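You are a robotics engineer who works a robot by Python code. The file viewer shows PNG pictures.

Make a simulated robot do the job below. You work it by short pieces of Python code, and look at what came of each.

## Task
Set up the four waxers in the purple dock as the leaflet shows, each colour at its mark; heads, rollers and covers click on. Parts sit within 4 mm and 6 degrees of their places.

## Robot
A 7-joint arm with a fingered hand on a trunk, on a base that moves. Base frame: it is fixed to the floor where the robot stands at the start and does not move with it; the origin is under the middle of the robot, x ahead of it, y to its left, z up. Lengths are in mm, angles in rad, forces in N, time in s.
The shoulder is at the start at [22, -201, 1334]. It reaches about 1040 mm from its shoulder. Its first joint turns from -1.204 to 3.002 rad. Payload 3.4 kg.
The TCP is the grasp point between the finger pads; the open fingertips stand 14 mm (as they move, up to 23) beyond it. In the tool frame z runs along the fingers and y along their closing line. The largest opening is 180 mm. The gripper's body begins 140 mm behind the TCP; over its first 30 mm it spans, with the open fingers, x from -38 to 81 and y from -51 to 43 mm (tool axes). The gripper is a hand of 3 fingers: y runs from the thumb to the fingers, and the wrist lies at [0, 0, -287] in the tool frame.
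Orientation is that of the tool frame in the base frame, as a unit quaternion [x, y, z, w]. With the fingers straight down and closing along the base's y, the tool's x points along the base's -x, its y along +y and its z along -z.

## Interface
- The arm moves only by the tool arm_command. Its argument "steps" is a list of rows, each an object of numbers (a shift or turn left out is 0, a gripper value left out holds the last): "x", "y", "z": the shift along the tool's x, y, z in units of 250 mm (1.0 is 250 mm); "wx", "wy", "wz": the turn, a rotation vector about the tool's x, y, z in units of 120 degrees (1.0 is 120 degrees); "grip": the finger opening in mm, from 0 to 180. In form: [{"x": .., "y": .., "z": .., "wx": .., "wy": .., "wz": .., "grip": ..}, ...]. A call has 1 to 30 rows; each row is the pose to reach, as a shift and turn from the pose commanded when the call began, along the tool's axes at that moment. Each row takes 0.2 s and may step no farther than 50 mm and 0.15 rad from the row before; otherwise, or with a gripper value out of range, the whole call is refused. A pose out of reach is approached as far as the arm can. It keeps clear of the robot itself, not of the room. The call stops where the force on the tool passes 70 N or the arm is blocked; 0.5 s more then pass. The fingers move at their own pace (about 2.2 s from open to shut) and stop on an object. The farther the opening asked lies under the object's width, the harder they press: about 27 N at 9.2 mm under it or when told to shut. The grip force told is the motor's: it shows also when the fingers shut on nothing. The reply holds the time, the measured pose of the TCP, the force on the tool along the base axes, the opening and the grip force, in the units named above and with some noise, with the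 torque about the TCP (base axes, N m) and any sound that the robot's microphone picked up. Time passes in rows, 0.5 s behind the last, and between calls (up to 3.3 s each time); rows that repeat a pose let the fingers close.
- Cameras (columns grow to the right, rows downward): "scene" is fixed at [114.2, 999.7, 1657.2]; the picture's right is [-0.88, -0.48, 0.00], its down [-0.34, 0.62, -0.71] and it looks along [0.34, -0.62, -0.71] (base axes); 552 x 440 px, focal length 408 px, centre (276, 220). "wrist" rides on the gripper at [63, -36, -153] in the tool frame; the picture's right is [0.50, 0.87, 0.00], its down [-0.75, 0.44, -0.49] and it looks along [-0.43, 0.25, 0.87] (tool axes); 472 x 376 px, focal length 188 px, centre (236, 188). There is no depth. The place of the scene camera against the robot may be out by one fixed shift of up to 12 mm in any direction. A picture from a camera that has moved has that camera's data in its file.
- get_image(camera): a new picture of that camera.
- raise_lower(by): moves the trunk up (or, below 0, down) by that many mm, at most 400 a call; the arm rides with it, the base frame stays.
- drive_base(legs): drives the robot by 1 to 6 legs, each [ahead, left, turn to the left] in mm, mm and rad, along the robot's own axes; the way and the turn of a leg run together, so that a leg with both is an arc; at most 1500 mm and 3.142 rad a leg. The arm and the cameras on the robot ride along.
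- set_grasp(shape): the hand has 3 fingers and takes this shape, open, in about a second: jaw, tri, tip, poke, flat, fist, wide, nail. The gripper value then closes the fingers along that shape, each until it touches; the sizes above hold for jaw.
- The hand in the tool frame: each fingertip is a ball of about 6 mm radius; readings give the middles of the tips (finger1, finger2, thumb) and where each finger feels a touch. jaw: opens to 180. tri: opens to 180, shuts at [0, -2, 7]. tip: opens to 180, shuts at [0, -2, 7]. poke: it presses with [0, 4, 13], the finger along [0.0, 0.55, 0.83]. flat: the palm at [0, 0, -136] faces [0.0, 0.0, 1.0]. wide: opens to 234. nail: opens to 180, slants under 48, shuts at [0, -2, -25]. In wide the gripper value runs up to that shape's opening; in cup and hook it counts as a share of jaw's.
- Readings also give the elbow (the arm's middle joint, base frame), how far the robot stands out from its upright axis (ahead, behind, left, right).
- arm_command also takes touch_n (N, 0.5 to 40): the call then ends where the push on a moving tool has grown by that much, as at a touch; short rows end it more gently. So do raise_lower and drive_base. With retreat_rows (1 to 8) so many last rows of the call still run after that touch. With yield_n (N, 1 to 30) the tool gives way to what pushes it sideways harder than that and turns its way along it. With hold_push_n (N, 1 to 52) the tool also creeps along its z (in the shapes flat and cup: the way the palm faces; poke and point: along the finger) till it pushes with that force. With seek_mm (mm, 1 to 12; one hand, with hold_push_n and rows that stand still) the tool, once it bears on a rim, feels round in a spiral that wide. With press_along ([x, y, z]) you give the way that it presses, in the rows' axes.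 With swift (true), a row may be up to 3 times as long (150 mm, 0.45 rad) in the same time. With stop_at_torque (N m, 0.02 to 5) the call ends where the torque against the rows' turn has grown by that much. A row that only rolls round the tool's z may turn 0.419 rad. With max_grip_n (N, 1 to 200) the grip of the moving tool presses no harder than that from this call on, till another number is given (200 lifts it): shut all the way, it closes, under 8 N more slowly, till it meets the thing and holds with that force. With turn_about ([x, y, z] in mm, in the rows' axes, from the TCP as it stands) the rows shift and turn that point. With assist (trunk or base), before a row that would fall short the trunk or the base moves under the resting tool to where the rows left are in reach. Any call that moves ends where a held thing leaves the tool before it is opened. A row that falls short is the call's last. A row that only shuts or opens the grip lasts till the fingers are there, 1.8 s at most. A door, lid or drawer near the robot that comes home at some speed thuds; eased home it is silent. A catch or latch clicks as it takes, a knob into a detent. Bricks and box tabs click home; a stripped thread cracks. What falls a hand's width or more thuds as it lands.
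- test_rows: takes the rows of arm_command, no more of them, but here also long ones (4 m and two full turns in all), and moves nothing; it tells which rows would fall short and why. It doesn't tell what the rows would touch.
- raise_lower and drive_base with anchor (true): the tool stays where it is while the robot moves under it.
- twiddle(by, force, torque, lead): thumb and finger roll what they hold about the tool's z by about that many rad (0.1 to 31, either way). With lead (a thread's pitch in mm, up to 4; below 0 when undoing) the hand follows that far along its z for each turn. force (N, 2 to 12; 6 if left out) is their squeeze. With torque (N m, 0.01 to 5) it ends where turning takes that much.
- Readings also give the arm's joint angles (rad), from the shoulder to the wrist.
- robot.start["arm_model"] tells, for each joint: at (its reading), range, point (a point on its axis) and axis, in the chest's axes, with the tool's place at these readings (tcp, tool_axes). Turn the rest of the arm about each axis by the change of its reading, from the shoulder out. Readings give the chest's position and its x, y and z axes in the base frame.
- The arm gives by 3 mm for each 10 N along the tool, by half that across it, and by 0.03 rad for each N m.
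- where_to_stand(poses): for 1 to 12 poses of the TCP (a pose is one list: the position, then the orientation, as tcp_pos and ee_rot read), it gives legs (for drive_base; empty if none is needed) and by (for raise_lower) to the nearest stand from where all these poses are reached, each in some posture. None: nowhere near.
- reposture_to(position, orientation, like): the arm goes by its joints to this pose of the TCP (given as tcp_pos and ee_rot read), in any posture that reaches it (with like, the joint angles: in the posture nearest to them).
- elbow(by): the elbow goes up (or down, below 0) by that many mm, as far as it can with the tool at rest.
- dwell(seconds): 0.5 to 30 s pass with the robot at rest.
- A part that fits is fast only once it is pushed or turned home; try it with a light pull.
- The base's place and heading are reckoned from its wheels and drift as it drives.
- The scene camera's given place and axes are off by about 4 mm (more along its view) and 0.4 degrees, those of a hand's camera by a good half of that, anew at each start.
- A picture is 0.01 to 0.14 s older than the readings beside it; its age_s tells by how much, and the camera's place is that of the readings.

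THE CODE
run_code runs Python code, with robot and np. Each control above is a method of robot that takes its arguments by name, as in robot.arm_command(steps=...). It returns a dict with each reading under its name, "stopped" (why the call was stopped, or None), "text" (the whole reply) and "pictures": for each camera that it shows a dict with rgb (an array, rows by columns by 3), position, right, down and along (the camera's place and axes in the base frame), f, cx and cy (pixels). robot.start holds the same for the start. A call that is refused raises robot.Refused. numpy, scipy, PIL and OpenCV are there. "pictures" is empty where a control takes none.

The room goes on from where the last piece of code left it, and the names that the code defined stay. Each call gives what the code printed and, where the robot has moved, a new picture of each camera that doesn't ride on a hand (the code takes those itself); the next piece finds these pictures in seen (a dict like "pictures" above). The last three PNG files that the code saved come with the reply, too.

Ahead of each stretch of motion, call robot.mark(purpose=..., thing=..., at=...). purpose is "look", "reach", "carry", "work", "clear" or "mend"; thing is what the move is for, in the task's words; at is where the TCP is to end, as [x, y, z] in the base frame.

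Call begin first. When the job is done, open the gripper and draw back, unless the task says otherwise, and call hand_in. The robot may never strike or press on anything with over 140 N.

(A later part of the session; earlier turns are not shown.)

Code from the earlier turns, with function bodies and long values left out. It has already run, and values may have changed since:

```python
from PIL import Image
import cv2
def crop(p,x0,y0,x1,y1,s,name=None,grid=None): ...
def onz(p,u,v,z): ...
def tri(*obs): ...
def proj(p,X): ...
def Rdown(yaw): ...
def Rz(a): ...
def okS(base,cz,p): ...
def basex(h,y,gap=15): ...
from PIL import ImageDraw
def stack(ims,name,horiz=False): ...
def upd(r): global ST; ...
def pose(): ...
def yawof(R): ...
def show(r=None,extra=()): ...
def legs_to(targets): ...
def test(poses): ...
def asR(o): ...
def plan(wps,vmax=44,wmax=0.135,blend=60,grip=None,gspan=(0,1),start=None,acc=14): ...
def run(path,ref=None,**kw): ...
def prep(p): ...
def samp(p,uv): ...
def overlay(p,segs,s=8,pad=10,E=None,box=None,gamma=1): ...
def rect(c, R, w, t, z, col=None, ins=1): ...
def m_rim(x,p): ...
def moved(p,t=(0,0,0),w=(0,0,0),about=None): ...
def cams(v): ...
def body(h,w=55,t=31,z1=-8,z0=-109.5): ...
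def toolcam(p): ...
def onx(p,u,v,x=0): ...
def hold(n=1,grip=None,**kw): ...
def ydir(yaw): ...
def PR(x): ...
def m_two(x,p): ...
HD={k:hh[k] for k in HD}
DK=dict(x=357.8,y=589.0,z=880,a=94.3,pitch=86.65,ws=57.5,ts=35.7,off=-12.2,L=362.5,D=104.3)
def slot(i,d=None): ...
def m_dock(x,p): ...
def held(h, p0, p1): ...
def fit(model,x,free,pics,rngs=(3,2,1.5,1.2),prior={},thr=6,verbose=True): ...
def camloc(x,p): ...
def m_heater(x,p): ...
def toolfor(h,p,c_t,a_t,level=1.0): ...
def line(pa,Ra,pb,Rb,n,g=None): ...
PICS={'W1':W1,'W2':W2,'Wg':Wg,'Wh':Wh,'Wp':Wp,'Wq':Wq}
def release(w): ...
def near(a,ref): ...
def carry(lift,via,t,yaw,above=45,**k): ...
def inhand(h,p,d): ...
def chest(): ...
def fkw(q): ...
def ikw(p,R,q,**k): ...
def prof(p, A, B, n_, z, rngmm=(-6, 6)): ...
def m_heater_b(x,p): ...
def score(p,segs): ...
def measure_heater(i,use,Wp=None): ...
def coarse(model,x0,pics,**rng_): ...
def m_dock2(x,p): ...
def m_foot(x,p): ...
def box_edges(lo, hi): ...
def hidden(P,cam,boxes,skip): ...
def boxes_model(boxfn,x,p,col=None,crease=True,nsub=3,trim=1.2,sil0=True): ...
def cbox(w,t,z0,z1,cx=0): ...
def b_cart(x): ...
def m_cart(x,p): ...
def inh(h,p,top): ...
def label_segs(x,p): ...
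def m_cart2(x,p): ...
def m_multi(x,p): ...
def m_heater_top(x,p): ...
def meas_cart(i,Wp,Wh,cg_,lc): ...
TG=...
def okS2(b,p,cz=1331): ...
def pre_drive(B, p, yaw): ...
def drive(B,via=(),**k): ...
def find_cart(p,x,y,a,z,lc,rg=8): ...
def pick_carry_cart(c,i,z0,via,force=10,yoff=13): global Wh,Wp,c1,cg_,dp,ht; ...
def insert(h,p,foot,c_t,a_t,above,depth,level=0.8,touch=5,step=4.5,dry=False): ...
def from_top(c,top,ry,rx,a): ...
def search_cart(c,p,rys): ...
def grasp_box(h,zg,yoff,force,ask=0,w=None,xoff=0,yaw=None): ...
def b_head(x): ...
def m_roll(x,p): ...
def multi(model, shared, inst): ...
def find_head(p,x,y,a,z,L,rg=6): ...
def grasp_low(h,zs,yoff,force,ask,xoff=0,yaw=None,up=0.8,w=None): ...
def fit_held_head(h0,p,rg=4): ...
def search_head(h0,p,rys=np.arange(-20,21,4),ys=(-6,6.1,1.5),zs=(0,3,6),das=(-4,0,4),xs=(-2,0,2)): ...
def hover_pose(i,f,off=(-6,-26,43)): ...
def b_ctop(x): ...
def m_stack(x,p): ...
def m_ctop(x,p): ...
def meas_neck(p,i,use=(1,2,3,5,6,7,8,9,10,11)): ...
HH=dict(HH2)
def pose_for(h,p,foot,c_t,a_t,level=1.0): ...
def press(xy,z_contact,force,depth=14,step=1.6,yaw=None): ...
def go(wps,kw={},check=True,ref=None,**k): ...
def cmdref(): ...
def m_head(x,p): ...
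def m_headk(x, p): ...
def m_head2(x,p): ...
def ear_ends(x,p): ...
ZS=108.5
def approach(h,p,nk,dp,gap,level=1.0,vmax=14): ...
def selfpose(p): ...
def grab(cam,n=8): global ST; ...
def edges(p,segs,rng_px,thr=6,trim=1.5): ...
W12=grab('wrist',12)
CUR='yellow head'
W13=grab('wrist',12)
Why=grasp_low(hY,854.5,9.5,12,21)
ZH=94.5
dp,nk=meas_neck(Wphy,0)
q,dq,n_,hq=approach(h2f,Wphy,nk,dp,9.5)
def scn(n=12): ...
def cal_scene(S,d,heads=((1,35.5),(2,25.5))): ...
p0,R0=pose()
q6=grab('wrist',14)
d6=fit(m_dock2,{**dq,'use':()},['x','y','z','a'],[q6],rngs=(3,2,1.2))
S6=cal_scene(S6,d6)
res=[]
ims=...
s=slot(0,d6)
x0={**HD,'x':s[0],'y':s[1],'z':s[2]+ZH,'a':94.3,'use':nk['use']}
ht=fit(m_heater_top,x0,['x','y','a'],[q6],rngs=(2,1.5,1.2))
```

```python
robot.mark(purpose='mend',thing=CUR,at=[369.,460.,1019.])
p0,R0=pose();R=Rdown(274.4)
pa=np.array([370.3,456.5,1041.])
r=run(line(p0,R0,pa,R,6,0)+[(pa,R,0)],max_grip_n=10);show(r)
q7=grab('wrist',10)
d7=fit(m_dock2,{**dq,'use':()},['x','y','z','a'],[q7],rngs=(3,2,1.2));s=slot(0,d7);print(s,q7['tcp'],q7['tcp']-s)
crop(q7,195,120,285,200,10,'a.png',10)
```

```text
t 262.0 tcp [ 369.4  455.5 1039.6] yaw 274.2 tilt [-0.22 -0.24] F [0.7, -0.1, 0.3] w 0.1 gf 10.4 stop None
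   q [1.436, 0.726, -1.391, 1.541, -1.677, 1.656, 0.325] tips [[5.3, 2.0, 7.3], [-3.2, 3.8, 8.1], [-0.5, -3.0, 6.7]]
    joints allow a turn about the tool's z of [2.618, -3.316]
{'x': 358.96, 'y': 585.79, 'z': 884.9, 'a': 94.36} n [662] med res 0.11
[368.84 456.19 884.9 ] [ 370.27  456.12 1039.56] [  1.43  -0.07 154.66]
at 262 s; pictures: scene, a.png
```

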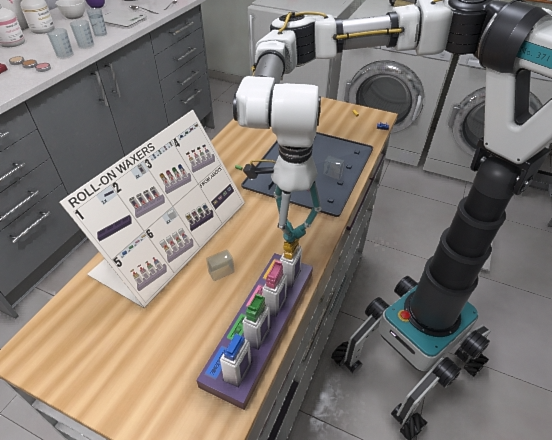

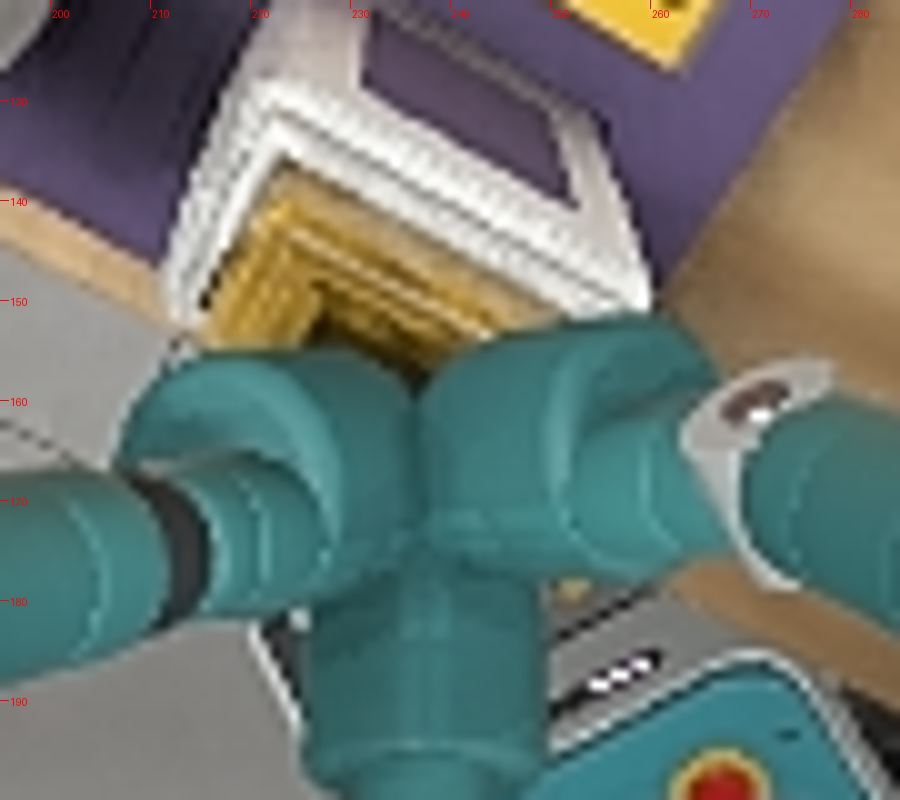

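```python
p0,R0=pose();pa=np.array([370.3,458,1030.])
r=run(line(p0,R0,pa,R0,2)+line(pa,R0,pa-[0,0,13],R0,8),touch_n=2.5);show(r)
p0,R0=pose()
if r['stopped'] and 'snap' not in str(r.get('heard')):
    r=run(line(p0,R0,p0+[-1.6,4.2,0],R0,5),hold_push_n=4);show(r)
q8=grab('wrist',10);S8=scn(12)
stack([crop(q8,200,125,285,205,10,None,10),crop(S8,272,222,312,268,17,None,5)],'a.png',True)
```

```text
t 264.2 tcp [ 371.1  458.2 1024.3] yaw 274.2 tilt [-0.22 -0.24] F [0.6, 1.0, 0.4] w 0.1 gf 9.8 stop stopped in row 9: the force on the tool changed by as much as was asked; the commanded pose now lies on the row's line, as far along as the tool got
   q [1.415, 0.723, -1.4, 1.529, -1.693, 1.634, 0.316] tips [[5.3, 2.0, 7.3], [-3.2, 3.8, 8.1], [-0.5, -3.0, 6.7]]
    joints allow a turn about the tool's z of [2.618, -3.316]
    stopped in row 9 the force on the tool changed by as much as was asked; the commanded pose now lies on the row's line, as far along as the tool got
t 265.7 tcp [ 368.8  461.7 1024. ] yaw 274.2 tilt [-0.22 -0.24] F [1.6, -2.2, 3.9] w 0.1 gf 10.2 stop None
   q [1.415, 0.71, -1.4, 1.515, -1.696, 1.634, 0.314] tips [[5.3, 2.0, 7.3], [-3.2, 3.8, 8.1], [-0.5, -3.0, 6.7]]
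    joints allow a turn about the tool's z of [2.618, -3.316]
at 266 s; pictures: scene, a.png
```

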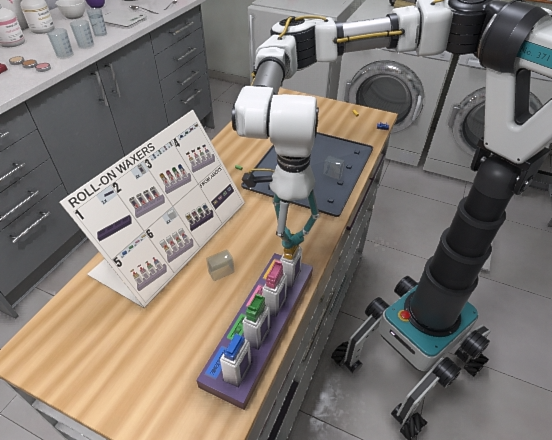

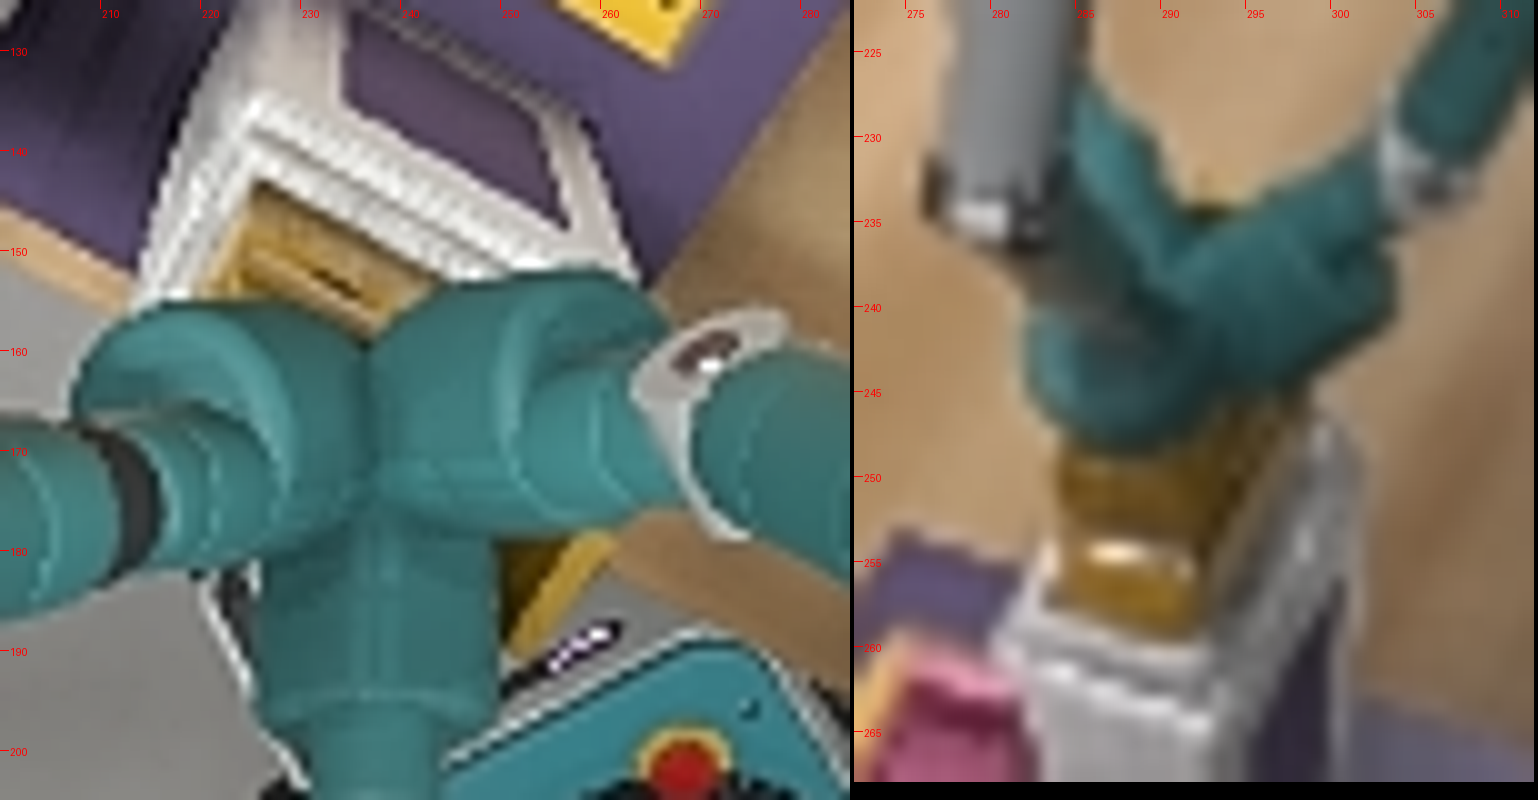

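```python
robot.mark(purpose='work',thing=CUR,at=[369.,460.,1018.])
p0,R0=pose();pa=p0+[0.6,-1.4,-2]
r=run(line(p0,R0,pa,R0,1)+line(pa,R0,pa-[0,0,12],R0,8),touch_n=16);show(r)
q8=grab('wrist',10);S8=scn(12)
stack([crop(q8,200,125,285,205,10,None,10),crop(S8,272,222,312,268,17,None,5)],'a.png',True)
```

```text
t 268.3 tcp [ 369.   461.9 1018.3] yaw 274.2 tilt [-0.22 -0.24] F [0.0, -0.6, 4.1] w 0.1 gf 10.0 stop stopped in row 9: the force on the tool changed by as much as was asked; the commanded pose now lies on the row's line, as far along as the tool got
   q [1.408, 0.709, -1.401, 1.513, -1.7, 1.628, 0.312] tips [[5.1, 4.9, 5.9], [-3.2, 3.8, 8.1], [-0.5, -3.0, 6.7]]
    joints allow a turn about the tool's z of [2.618, -3.316]
    heard snap
    stopped in row 9 the force on the tool changed by as much as was asked; the commanded pose now lies on the row's line, as far along as the tool got
at 268 s; pictures: scene, a.png
```

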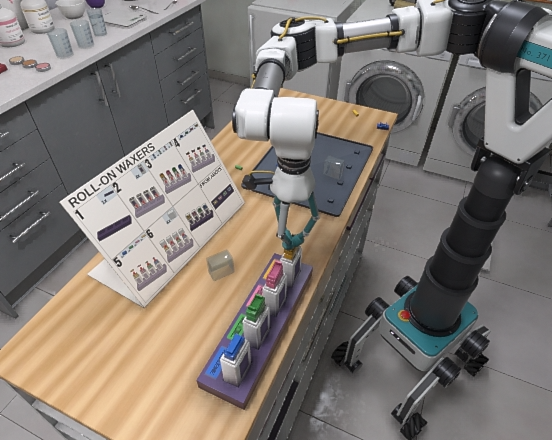

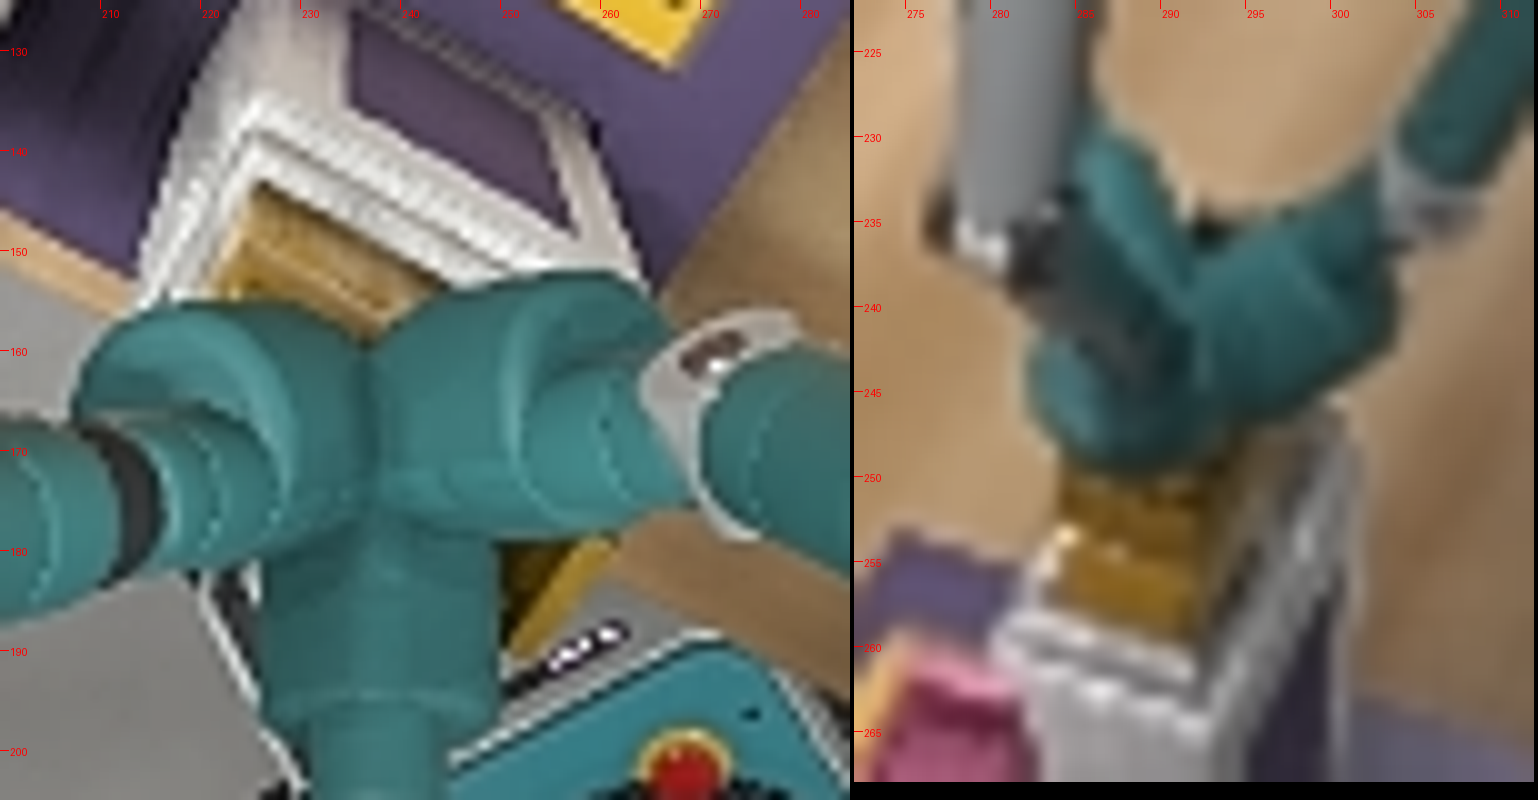

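```python
print(TG)
for nm,p in(('bhead',(402,-337,866)),('yroll',(524,-381,866)),('slot3',(348,724,1000)),('slot3h',(341,697,1060))):
    print(nm)
    for h in(20,30,40,50,60,66.6,70):
        o=[]
        for y in(-200,-150,-100,-50,0,50,100,150,200,250):
            b=(basex(h,y,10),y,h);ok,q=okS2(b,p);o.append('%5.2f'%q[1] if ok else '  -  ')
        print('  h',h,' '.join(o),' x0 %.0f'%basex(h,0,10))
```

```text
{'Cg': (845, -340, 968), 'Cy': (766, -265, 968), 'Cp': (545, -30, 970), 'hy': (512, -100, 866), 'hp': (662, -125, 866), 'hg': (457, 237, 864), 'hb': (399, -336, 864), 'ry': (524, -379, 864), 'rp': (488, 100, 866), 'rg': (728, 131, 864), 'rb': (623, 52, 866), 'K1': (545, 490, 900), 'K2': (452, 0, 900), 'K3': (712, -198, 900), 'K4': (860, -115, 900), 'S0': (367, 470, 1100), 'S1': (360, 556, 1100), 'S2': (353, 643, 1100), 'S3': (346, 728, 1100)}
bhead
  h 20  1.27  1.42  1.56  1.69  1.79  1.88  1.94  1.99  2.01  2.01  x0 25
  h 30  1.47  1.62  1.77  1.90  2.02  2.11  2.18  2.22  2.24  2.24  x0 2
  h 40  1.69  1.86  2.03  2.19  2.31  2.39  2.45  2.45  2.45  2.47  x0 -11
  h 50  1.97  2.20  2.37  2.40  2.45  2.43  2.45   -     -     -    x0 -14
  h 60  2.19  2.39  2.40  2.44  2.42   -     -     -     -     -    x0 -5
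  h 66.6  2.28  2.40  2.41  2.34   -     -     -     -     -     -    x0 6
  h 70   -    2.45  2.40  2.33   -     -     -     -     -     -    x0 13
yroll
  h 20  1.29  1.40  1.49  1.56  1.62  1.67  1.69  1.70  1.69  1.66  x0 25
  h 30  1.50  1.60  1.69  1.76  1.82  1.86  1.89  1.90  1.89  1.86  x0 2
  h 40  1.72  1.82  1.92  2.00  2.07  2.12  2.15  2.16  2.14  2.11  x0 -11
  h 50  1.98  2.10  2.21  2.30  2.36  2.40  2.42  2.42  2.39  2.34  x0 -14
  h 60  2.31  2.43  2.42   -    2.44  2.45  2.46  2.46  2.46  2.47  x0 -5
  h 66.6  2.41  2.43  2.45  2.47   -     -     -     -     -     -    x0 6
  h 70  2.44  2.44  2.45   -     -     -     -     -     -     -    x0 13
slot3
  h 20   -     -     -     -     -     -     -     -     -     -    x0 25
  h 30   -     -     -     -     -     -     -     -     -   -0.21  x0 2
  h 40   -     -     -     -     -     -     -     -   -0.14  0.04  x0 -11
  h 50   -     -     -     -     -     -     -   -0.07  0.13  0.28  x0 -14
  h 60   -     -     -     -     -     -     -    0.22  0.38  0.51  x0 -5
  h 66.6   -     -     -     -     -     -    0.22  0.39  0.54  0.66  x0 6
  h 70   -     -     -     -     -     -    0.32  0.48  0.61  0.74  x0 13
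slot3h
  h 20   -     -     -     -     -     -     -     -     -     -    x0 25
  h 30   -     -     -     -     -     -     -     -   -0.30 -0.12  x0 2
  h 40   -     -     -     -     -     -     -     -   -0.04  0.11  x0 -11
  h 50   -     -     -     -     -     -     -    0.05  0.21  0.35  x0 -14
  h 60   -     -     -     -     -     -    0.14  0.31  0.45  0.57  x0 -5
  h 66.6   -     -     -     -     -     -    0.32  0.47  0.60  0.72  x0 6
  h 70   -     -     -     -     -    0.22  0.40  0.55  0.67  0.79  x0 13
at 268 s; pictures: none, as the robot has not moved
```

```python
robot.mark(purpose='clear',thing=CUR,at=[361.,443.,1060.])
ref=cmdref();p0=ref[0]
go([(p0+[0,0,26],274.4,10),((361,443,1060),274.4)],vmax=22,acc=8,ref=ref,grip=37,gspan=(0.55,1),check=False)
q9=grab('wrist',10);PICS['W14']=q9
d9=fit(m_dock2,{**DK,'use':()},['x','y','z','a'],[q9],rngs=(4,3,2,1.2));s=slot(0,d9);print(s,s[2]+ZS)
h0={**HH,'x':s[0],'y':s[1],'z':s[2]+ZS,'a':d9['a'],'L':35.3,'rx':0,'ry':0}
c=coarse(m_head2,h0,[q9],x=(2,.5),y=(2,.5));c=fit(m_head2,c,['x','y','z','a','ry'],[q9],rngs=(1.2,1),prior={'z':2,'ry':3})
S9=scn(10)
stack([overlay(q9,m_head(c,q9),12,pad=14),crop(S9,255,222,312,300,11,None,5)],'a.png',True)
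hb0=coarse(m_head,{**HH,'x':402,'y':-337,'z':850,'a':16,'L':17},[W13],x=(14,2),y=(14,2),a=(12,4))
hb0=fit(m_head,hb0,['x','y','a'],[W13],rngs=(1.5,1.2,1));overlay(W13,m_head(hb0,W13),14).save('b.png')
```

```text
t 269.8 tcp [ 361.9  443.1 1057.4] yaw 274.2 tilt [0.23 0.01] F [0.3, 0.1, 0.5] w 37.1 gf 0.0 stop None
   q [1.454, 0.744, -1.375, 1.606, -1.665, 1.689, 0.37] tips [[21.9, 13.6, 7.0], [-21.1, 13.2, 6.8], [-0.6, -24.8, 6.9]]
    joints allow a turn about the tool's z of [2.618, -3.316]
{'x': 357.65, 'y': 585.21, 'z': 884.55, 'a': 94.33} n [627] med res 0.12
[367.46 455.61 884.55] 993.0509038371405
{'x': 366.1, 'y': 456.57, 'z': 990.19, 'a': 93.72, 'ry': -3.01} n [309] med res 0.32
{'x': 400.79, 'y': -337.13, 'a': 16.81} n [46] med res 0.15
at 270 s; pictures: scene, a.png, b.png
```

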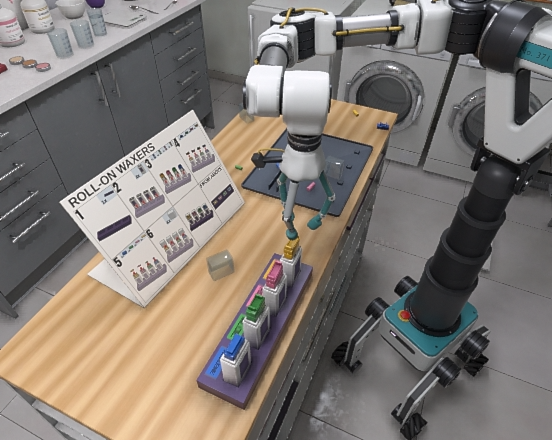

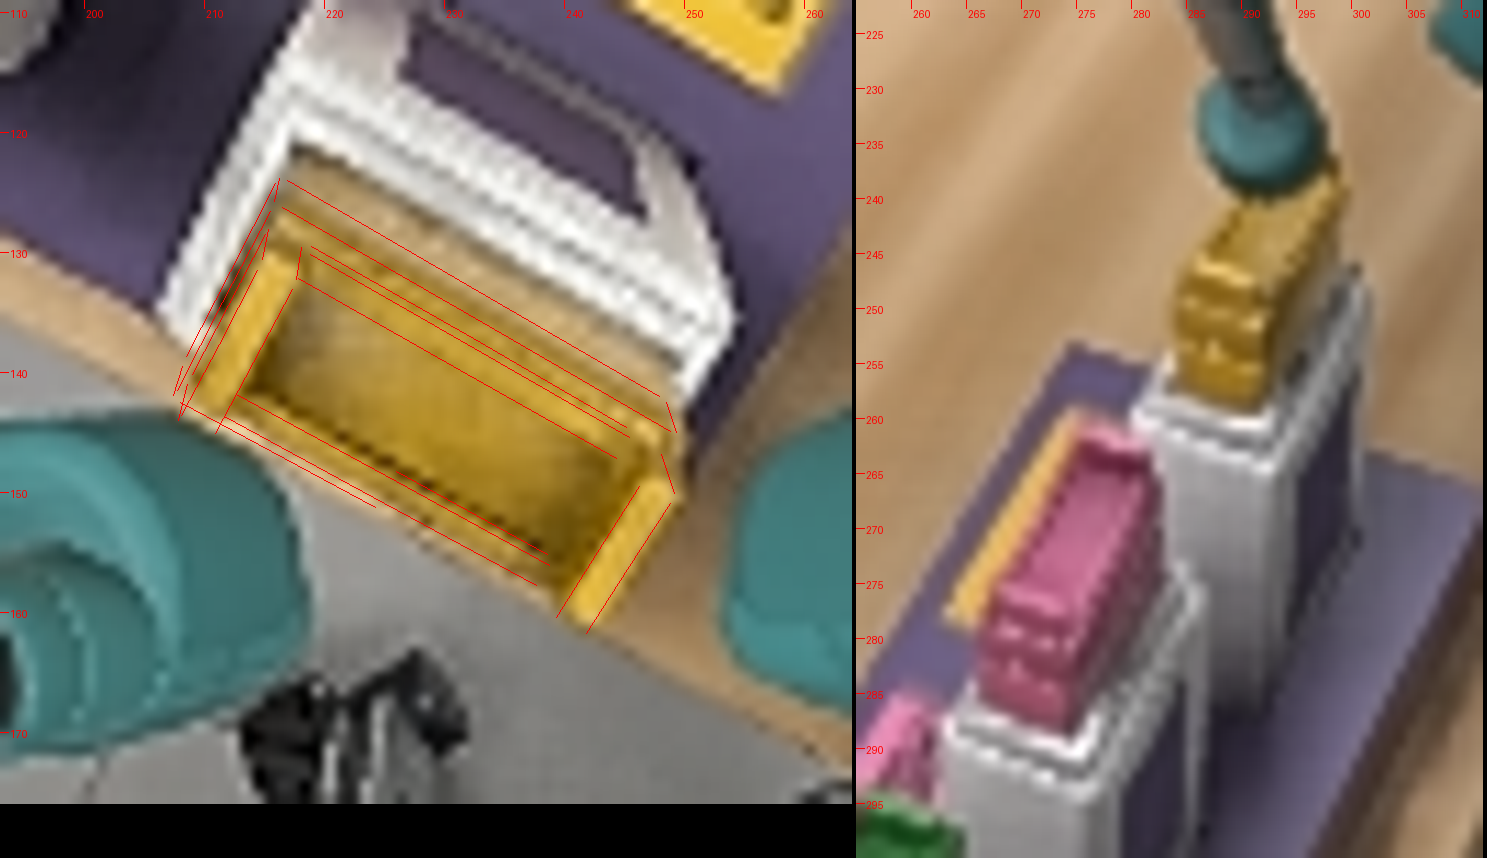

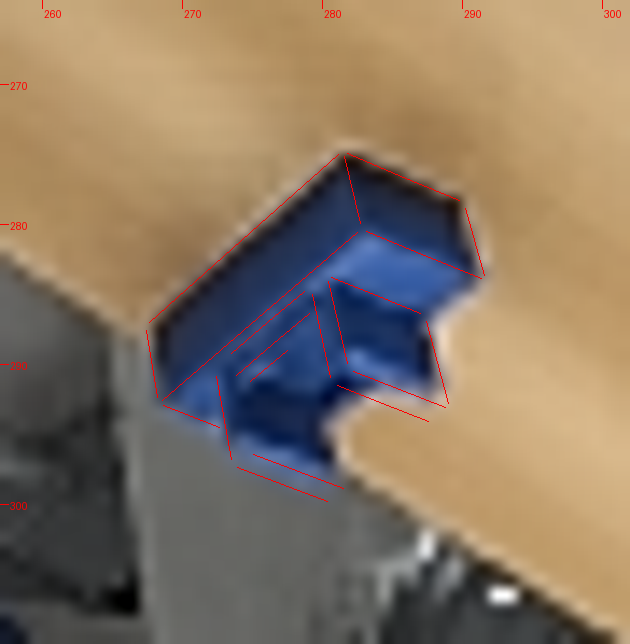

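```python
HH['he']=11.0
CUR='blue head';yaw=196.8
g=np.array([400.8,-337.1,863.])-Rdown(yaw)@[0,9.5,0]
robot.mark(purpose='reach',thing=CUR,at=[float(v) for v in g])
drive((-22,45,36),via=[(-18,15,60)])
```

```text
t 272.0 tcp [ 502.9  242.4 1057.2] yaw 243.5 tilt [ 0. -0.] F [-0.6, 0.1, -0.3] w 37.2 gf 0.2 stop None
   q [1.454, 0.744, -1.375, 1.604, -1.665, 1.689, 0.37] tips [[21.9, 13.6, 7.0], [-21.1, 13.2, 6.8], [-0.6, -24.8, 6.9]]
    robot x, y, heading [-23.4, 51.1, 0.631]
at 272 s; pictures: scene
```

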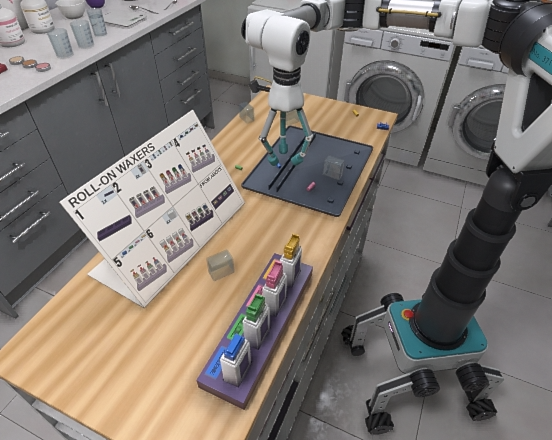

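```python
W15=grab('wrist',12);PICS['W15']=W15
go([((480,-200,1000),212,120),(g+[0,5,90],yaw,40),(g+[0,0,47],yaw)])
W16=grab('wrist',12);PICS['W16']=W16
hB=find_head(W16,400.8,-337.1,16.8,850,17,rg=8)
stack([crop(W15,0,0,472,376,2,None,40),crop(W16,0,0,472,376,2,None,40)],'a.png')
```

```text
t 276.4 tcp [ 407.2 -334.   910.9] yaw 197.2 tilt [0.04 0.25] F [-1.1, -0.1, -0.7] w 37.2 gf 0.0 stop None
   q [1.239, 2.213, -1.854, 2.005, -1.618, 0.981, 0.108] tips [[21.9, 13.6, 7.0], [-21.1, 13.2, 6.8], [-0.6, -24.8, 6.9]]
    joints allow a turn about the tool's z of [2.793, -2.967]
{'x': 399.32, 'y': -337.53, 'a': 17.18} n [88] med res 0.28
at 276 s; pictures: scene, b.png, a.png
```

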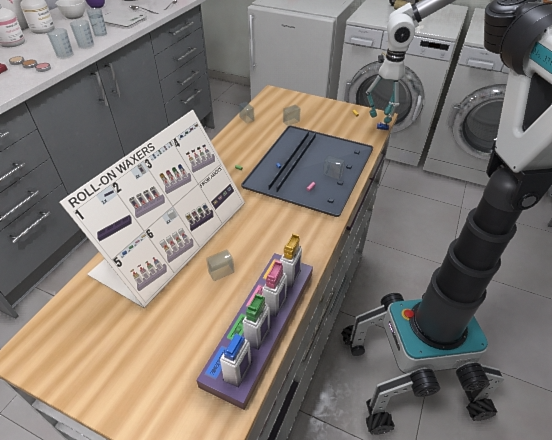

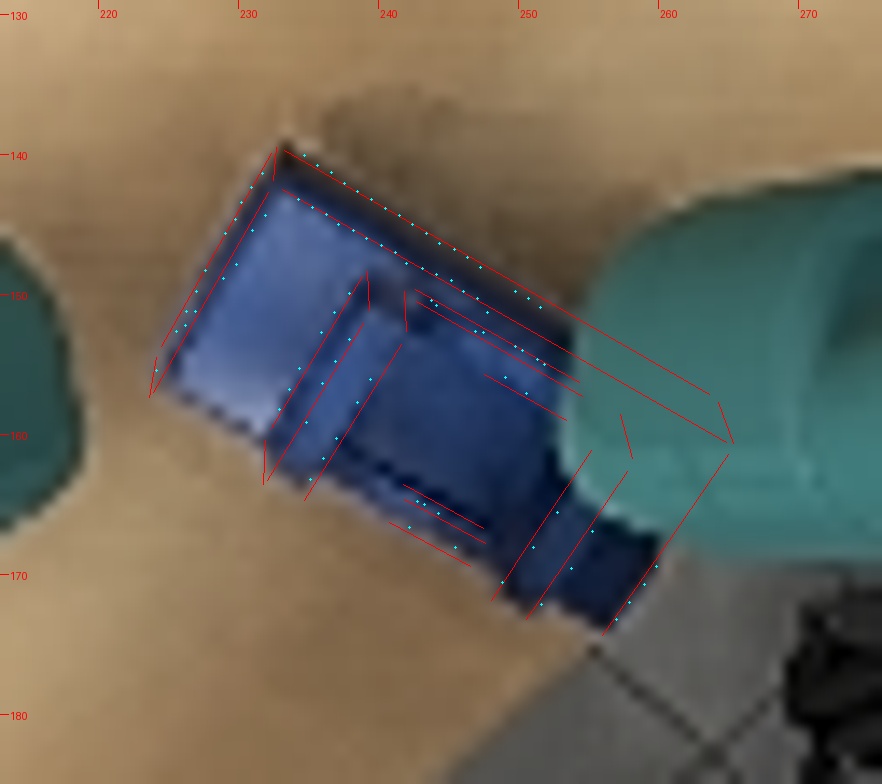

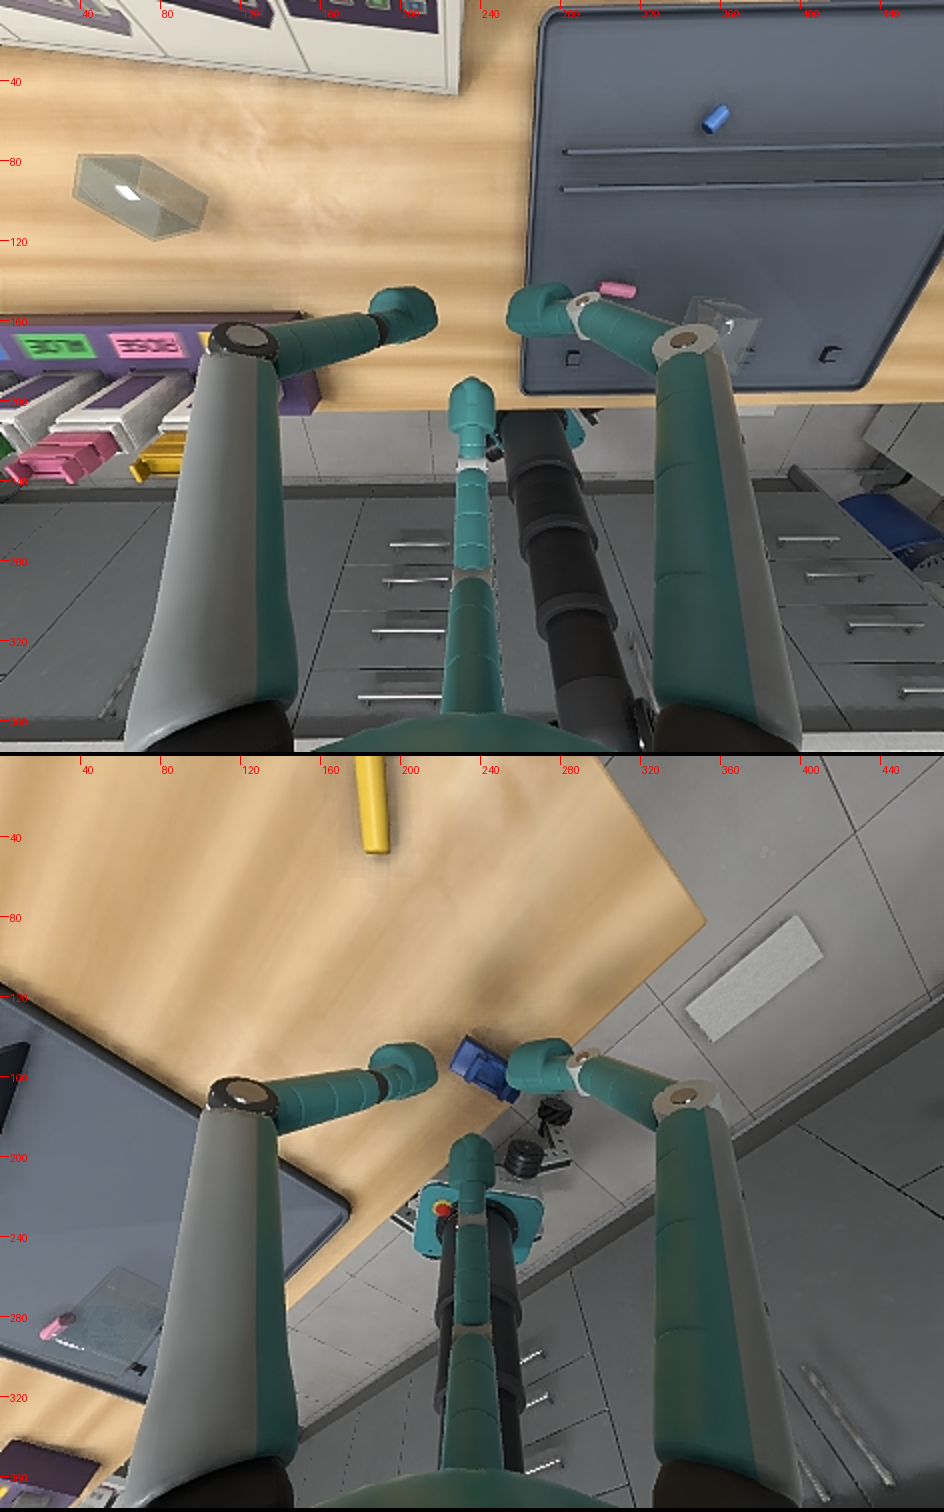

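```python
hB.update(rx=0,ry=0)
Whbl=grasp_low(hB,850,9.5,12,21);PICS['Whbl']=Whbl
hB['z']=Whbl['ztouch']-13.2;print(hB['z'])
h1=fit_held_head({**hB,'z':850},Whbl)
overlay(Whbl,m_head(h1,Whbl),14,E=h1['_E'][0]).save('a.png')
```

```text
t 279.6 tcp [ 409.6 -334.5  864.6] yaw 196.7 tilt [-0.21 -0.28] F [0.6, 0.0, 1.6] w 37.4 gf 0.1 stop stopped in row 13: the force on the tool changed by as much as was asked; the commanded pose now lies on the row's line, as far along as the tool got
   q [1.26, 2.128, -1.974, 1.943, -1.674, 0.888, 0.161] tips [[21.9, 13.6, 7.0], [-21.1, 13.2, 6.8], [-0.6, -24.8, 6.9]]
    touch [None, None, [-1.2, -26.9, 14.0]]
    joints allow a turn about the tool's z of [2.793, -3.142]
    stopped in row 13 the force on the tool changed by as much as was asked; the commanded pose now lies on the row's line, as far along as the tool got
aim [ 408.39 -334.73  863.  ]
t 281.4 tcp [ 410.1 -335.9  864.6] yaw 196.6 tilt [-0.14 -0.18] F [0.4, -1.0, -0.4] w 23.6 gf 7.4 stop None
   q [1.258, 2.129, -1.97, 1.944, -1.672, 0.892, 0.159] tips [[14.4, 7.4, 5.8], [-13.3, 6.6, 6.2], [0.0, -14.2, 5.6]]
    touch [[10.1, 6.8, 6.8], [-10.8, 6.8, 5.5], [-0.2, -9.0, 5.3]]
    joints allow a turn about the tool's z of [2.793, -3.142]
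851.4
{'x': 395.74, 'y': -338.41, 'a': 16.95, 'rx': 1.44, 'ry': 1.32} n [101] med res 0.19
foot [-3.59 13.71 15.35] top [-3.27 13.5   4.36] world foot [ 395.74 -338.41  850.  ]
at 281 s; pictures: scene, a.png
```

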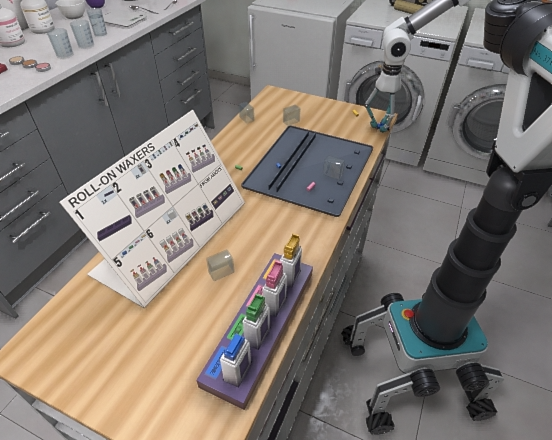

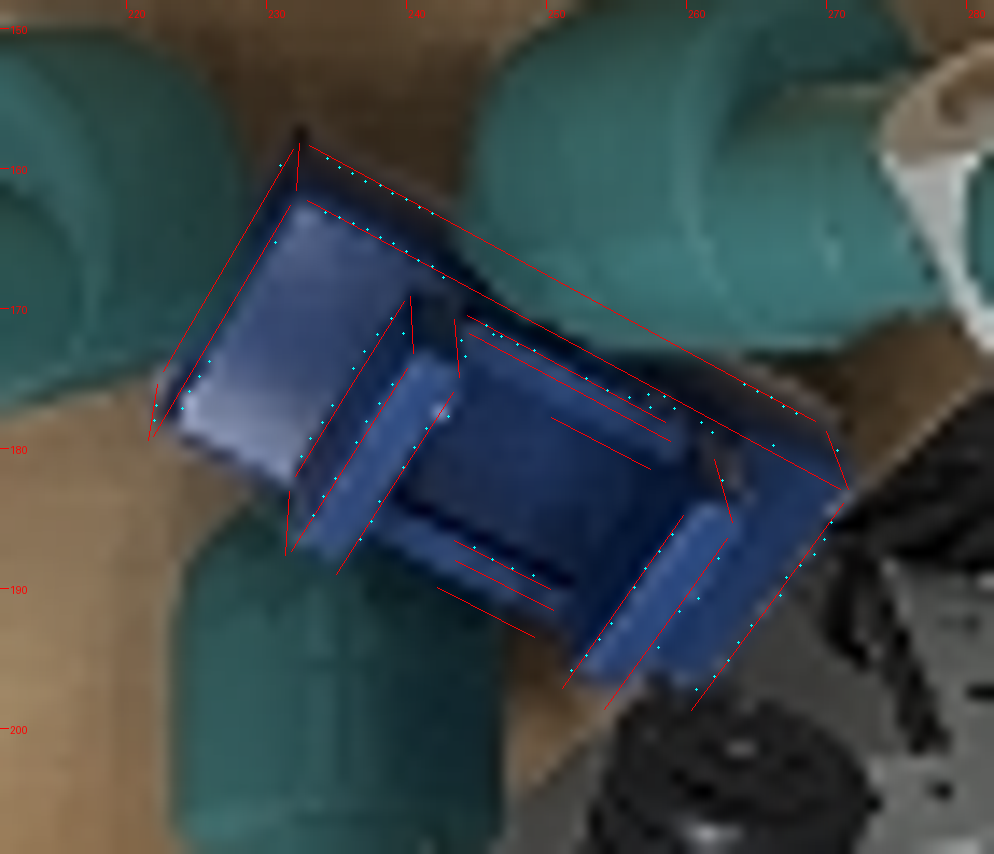

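```python
p=Whbl
q=dict(p);q['rgb']=255*(np.clip(p['rgb'],0,255)/255)**0.6
def ortho_tool(p,zt,x0,x1,y0,y1,s,gamma=1,grid=5):
    # view in tool axes at tool depth zt: right = +y(tool), up = +x(tool)
    H=int((x1-x0)*s);Wd=int((y1-y0)*s);xs=x1-(np.arange(H)+.5)/s;ys=y0+(np.arange(Wd)+.5)/s
    X=np.stack(np.broadcast_arrays(xs[:,None],ys[None,:],zt),-1).reshape(-1,3)@p['R'].T+p['tcp']
    uv=proj(p,X).reshape(H,Wd,2).astype(np.float32)-0.5
    im=cv2.remap((255*(np.clip(p['rgb'],0,255)/255)**gamma).astype(np.float32),uv[...,0],uv[...,1],cv2.INTER_CUBIC)
    c=Image.fromarray(np.clip(im,0,255).astype(np.uint8));d=ImageDraw.Draw(c)
    for x in np.arange(np.ceil(x0/grid)*grid,x1,grid):
        d.text((2,(x1-x)*s-5),'%d'%x,fill=(255,0,0))
        for y in np.arange(np.ceil(y0/grid)*grid,y1,grid):
            u,v=(y-y0)*s,(x1-x)*s;d.line([(u-3,v),(u+3,v)],fill=(255,0,0));d.line([(u,v-3),(u,v+3)],fill=(255,0,0))
    for y in np.arange(np.ceil(y0/grid)*grid,y1,grid): d.text(((y-y0)*s-6,2),'%d'%y,fill=(255,0,0))
    return c
stack([ortho_tool(Whbl,Whbl['tcp'][2]-862,-22,18,-18,44,16,0.6),ortho_tool(Why,Why['tcp'][2]-865.5,-22,18,-18,44,16,0.8)],'a.png')
print(Whbl['tcp'],Why['tcp'])
```

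```text
[ 409.95 -337.83  865.31] [510.28 -95.53 870.31]
at 281 s; pictures: a.png
```

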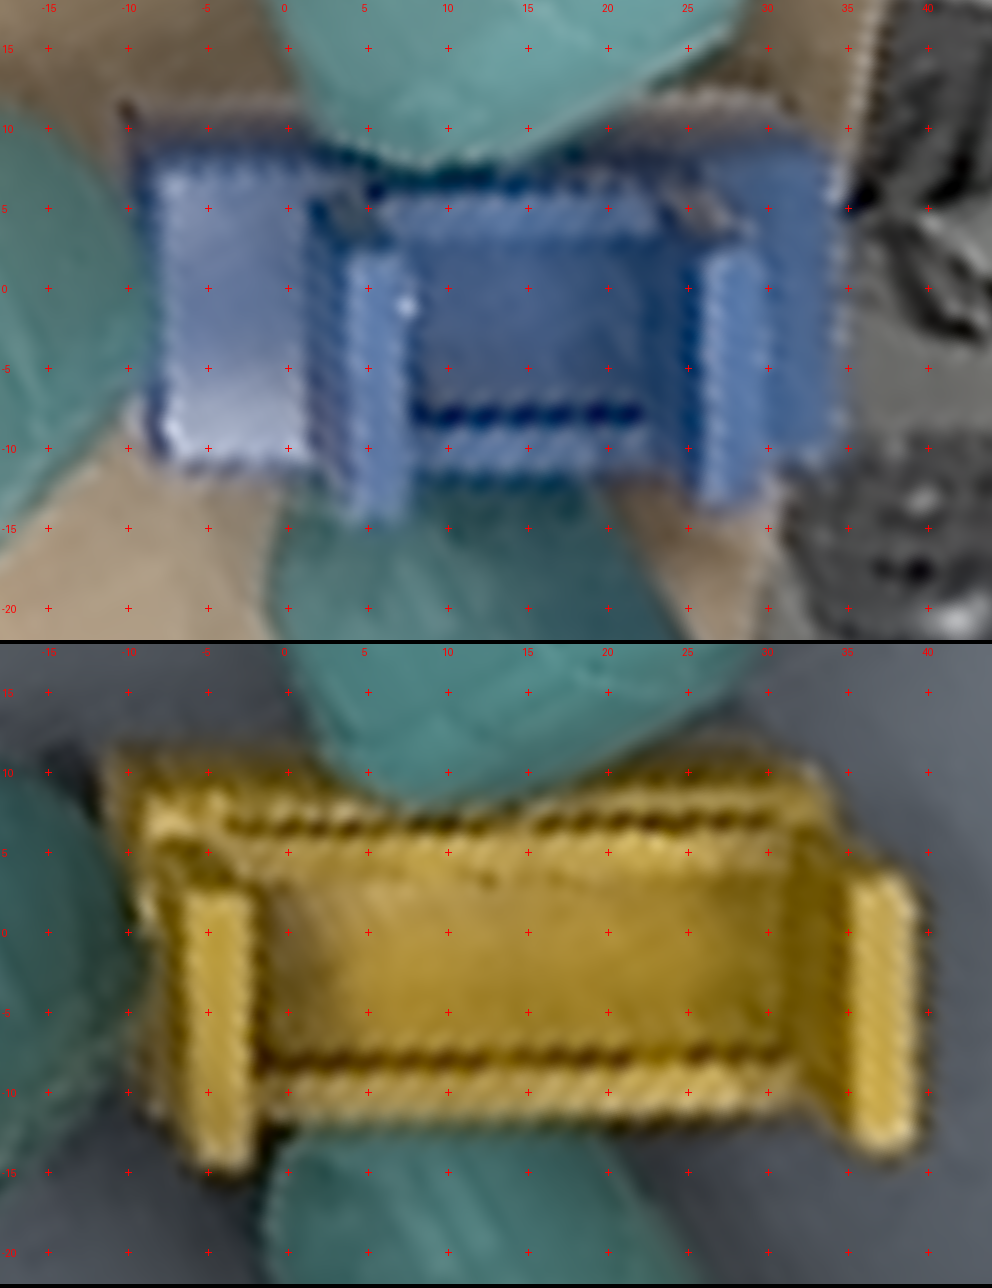

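```python
HH.update(w=42.7,t=19.5,h=11,e=3.5,te=15.8,he=10.5,lw=2.9,lh=2.9,tr=11.7)
c=Whbl['tcp']+Whbl['R']@[-1.5,13,14.3]
h1={**HH,'x':c[0],'y':c[1],'z':c[2],'a':17.0,'L':17.4,'rx':0,'ry':0}
h1f=fit(m_head,h1,['x','y','a'],[Whbl],rngs=(1,1));inh(h1f,Whbl,11)
overlay(Whbl,m_head(h1f,Whbl),12,gamma=.6).save('a.png')
fB=Whbl['R'].T@(PR(h1f)[0]-Whbl['tcp']);hp=hover_pose(3,fB,(-7,-22,42));print(hp)
A=(4,105,68)
for p in(hp,slot(3)+[0,13,ZS+10],slot(3)+[0,13,200]):print(okS2(A,p))
print(basex(68,105,10))
print(pre_drive(A,hp,274.4))
```

```text
{'x': 396.75, 'y': -339.93, 'a': 18.31} n [110] med res 0.19
foot [-1.85 13.19 14.3 ] top [-1.8  13.23  3.3 ] world foot [ 396.75 -339.93  851.06]
[ 342.09  705.4  1047.3 ]
(np.True_, array([ 1.55,  0.34, -1.51,  0.88, -1.62,  1.6 , -3.06]))
(np.True_, array([ 1.49,  0.27, -1.52,  0.72, -1.64,  1.53, -3.14]))
(np.True_, array([ 1.6 ,  0.27, -1.5 ,  0.72, -1.61,  1.64, -3.14]))
0.3173639315108403
(array([ 580.26,  383.34, 1047.3 ]), np.float64(242.610932652268))
at 281 s; pictures: a.png
```

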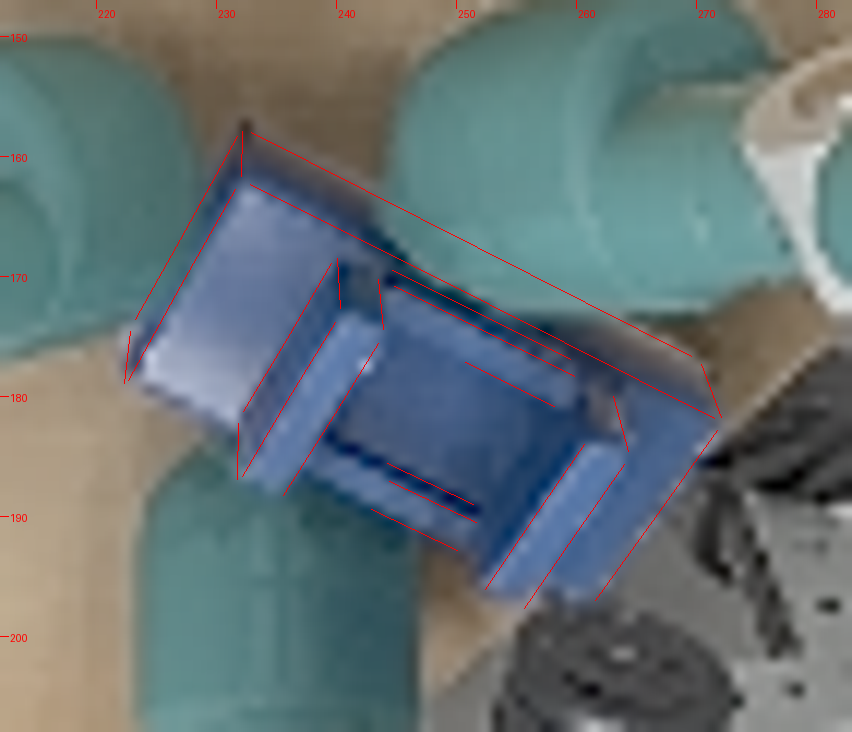

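```python
T2={'ry':(524,-381,863),'ryh':(524,-381,930),'rp':(478,106,867),'rg':(727,131,863),'rb':(619,62,867),'K1':(545,490,890),'K2':(452,0,890),'K3':(712,-198,890),'K3h':(712,-198,980),'K4':(860,-115,890),'K4h':(860,-115,980),'S0':(367,468,1010),'S3':(347,727,1003),'S3h':(347,727,1110)}
for h in(46,50,54,58,62):
    for y in(100,130,160,190,220,250):
        b=(basex(h,y,10),y,h);o=[];allok=True
        for k,p in T2.items():
            ok,q=okS2(b,p);allok&=ok
            if not ok:o.append(k)
            elif k in('ry','S3h','K4h'):o.append('(%s %.2f %.2f)'%(k,q[1],q[3]))
        print(h,y,'ALL' if allok else '   ',' '.join(o))
```

```text
46 100     (ry 2.31 1.44) K4 K4h S3 S3h
46 130     (ry 2.31 1.35) K4 K4h S3 S3h
46 160     (ry 2.31 1.25) K4 K4h S3 S3h
46 190     (ry 2.30 1.14) K4 K4h (S3h -0.03 0.69)
46 220     (ry 2.28 1.02) K4 K4h (S3h 0.08 0.88)
46 250     (ry 2.25 0.88) K4 K4h (S3h 0.17 1.04)
50 100     (ry 2.42 1.43) K4 K4h S3 S3h
50 130     (ry 2.42 1.34) K4 K4h S3 S3h
50 160     (ry 2.41 1.24) K4 K4h (S3h -0.04 0.57)
50 190     (ry 2.40 1.13) K4 K4h (S3h 0.08 0.79)
50 220     (ry 2.37 1.00) K4 K4h (S3h 0.18 0.96)
50 250     (ry 2.34 0.86) K4 K4h (S3h 0.27 1.11)
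54 100     (ry 2.44 1.42) K4 (K4h 1.44 0.54) S3 S3h
54 130     (ry 2.44 1.33) K4 K4h S3 S3h
54 160     (ry 2.43 1.23) K4 K4h (S3h 0.08 0.69)
54 190     (ry 2.45 1.11) K4 K4h (S3h 0.18 0.88)
54 220     (ry 2.46 0.98) ryh K4 K4h (S3h 0.28 1.04)
54 250     (ry 2.42 0.83) K4 K4h (S3h 0.36 1.18)
58 100     (ry 2.46 1.43) ryh (K4h 1.56 0.61) S3 S3h
58 130     (ry 2.46 1.33) K4 (K4h 1.57 0.54) (S3h 0.07 0.58)
58 160     (ry 2.47 1.22) K4 K4h (S3h 0.19 0.80)
58 190     ry K4 K4h (S3h 0.29 0.97)
58 220     (ry 2.47 0.97) ryh K4 K4h (S3h 0.37 1.12)
58 250     (ry 2.44 0.81) ryh K4 K4h (S3h 0.45 1.25)
62 100     ry ryh (K4h 1.68 0.69) S3 S3h
62 130     ry ryh (K4h 1.69 0.61) (S3h 0.19 0.70)
62 160     ry ryh K4 (K4h 1.68 0.52) (S3h 0.29 0.90)
62 190     ry K4 K4h (S3h 0.39 1.06)
62 220     ry K4 K4h (S3h 0.47 1.20)
62 250     (ry 2.46 0.80) ryh K4 K4h (S3h 0.55 1.32)
at 281 s; pictures: none, as the robot has not moved
```

```python
D=(-29,185,50)
pp,yy=pre_drive(D,hp+[0,0,5],274.4);print(pp,yy)
p0,R0=pose()
robot.mark(purpose='carry',thing=CUR,at=[float(v) for v in slot(3)+[0,13,ZS+14]])
go([(p0+[8,4,110],R0,60),((520,60,1045),232,150),(pp,yy)])
drive(D)
Wphb=grab('wrist',12);PICS['Wphb']=Wphb
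crop(Wphb,100,40,340,230,4,'a.png',20)
```

```text
[ 461.03  468.06 1052.3 ] 260.610932652268
t 287.4 tcp [ 458.6  468.3 1052.8] yaw 260.8 tilt [0.13 0.22] F [-0.2, 0.3, -0.1] w 23.3 gf 6.6 stop None
   q [1.485, 0.136, -1.365, 0.951, -1.763, 1.669, 0.017] tips [[13.4, 7.4, 6.1], [-14.1, 7.7, 6.4], [0.0, -14.2, 5.6]]
    touch [[10.4, 8.0, 5.6], [-10.2, 8.4, 5.0], [0.3, -9.1, 5.5]]
    joints allow a turn about the tool's z of [2.967, -2.967]
t 289.3 tcp [ 338.   709.1 1052.7] yaw 274.8 tilt [0.23 0.01] F [0.3, -0.5, 0.2] w 22.9 gf 6.0 stop None
   q [1.487, 0.131, -1.367, 0.944, -1.763, 1.672, 0.017] tips [[13.4, 7.4, 6.1], [-14.1, 7.7, 6.4], [0.8, -12.8, 6.3]]
    touch [[10.1, 7.6, 5.8], [-10.5, 7.8, 5.3], [-0.1, -8.7, 5.7]]
    robot x, y, heading [-27.3, 186.8, 0.873]
at 289 s; pictures: scene, a.png
```

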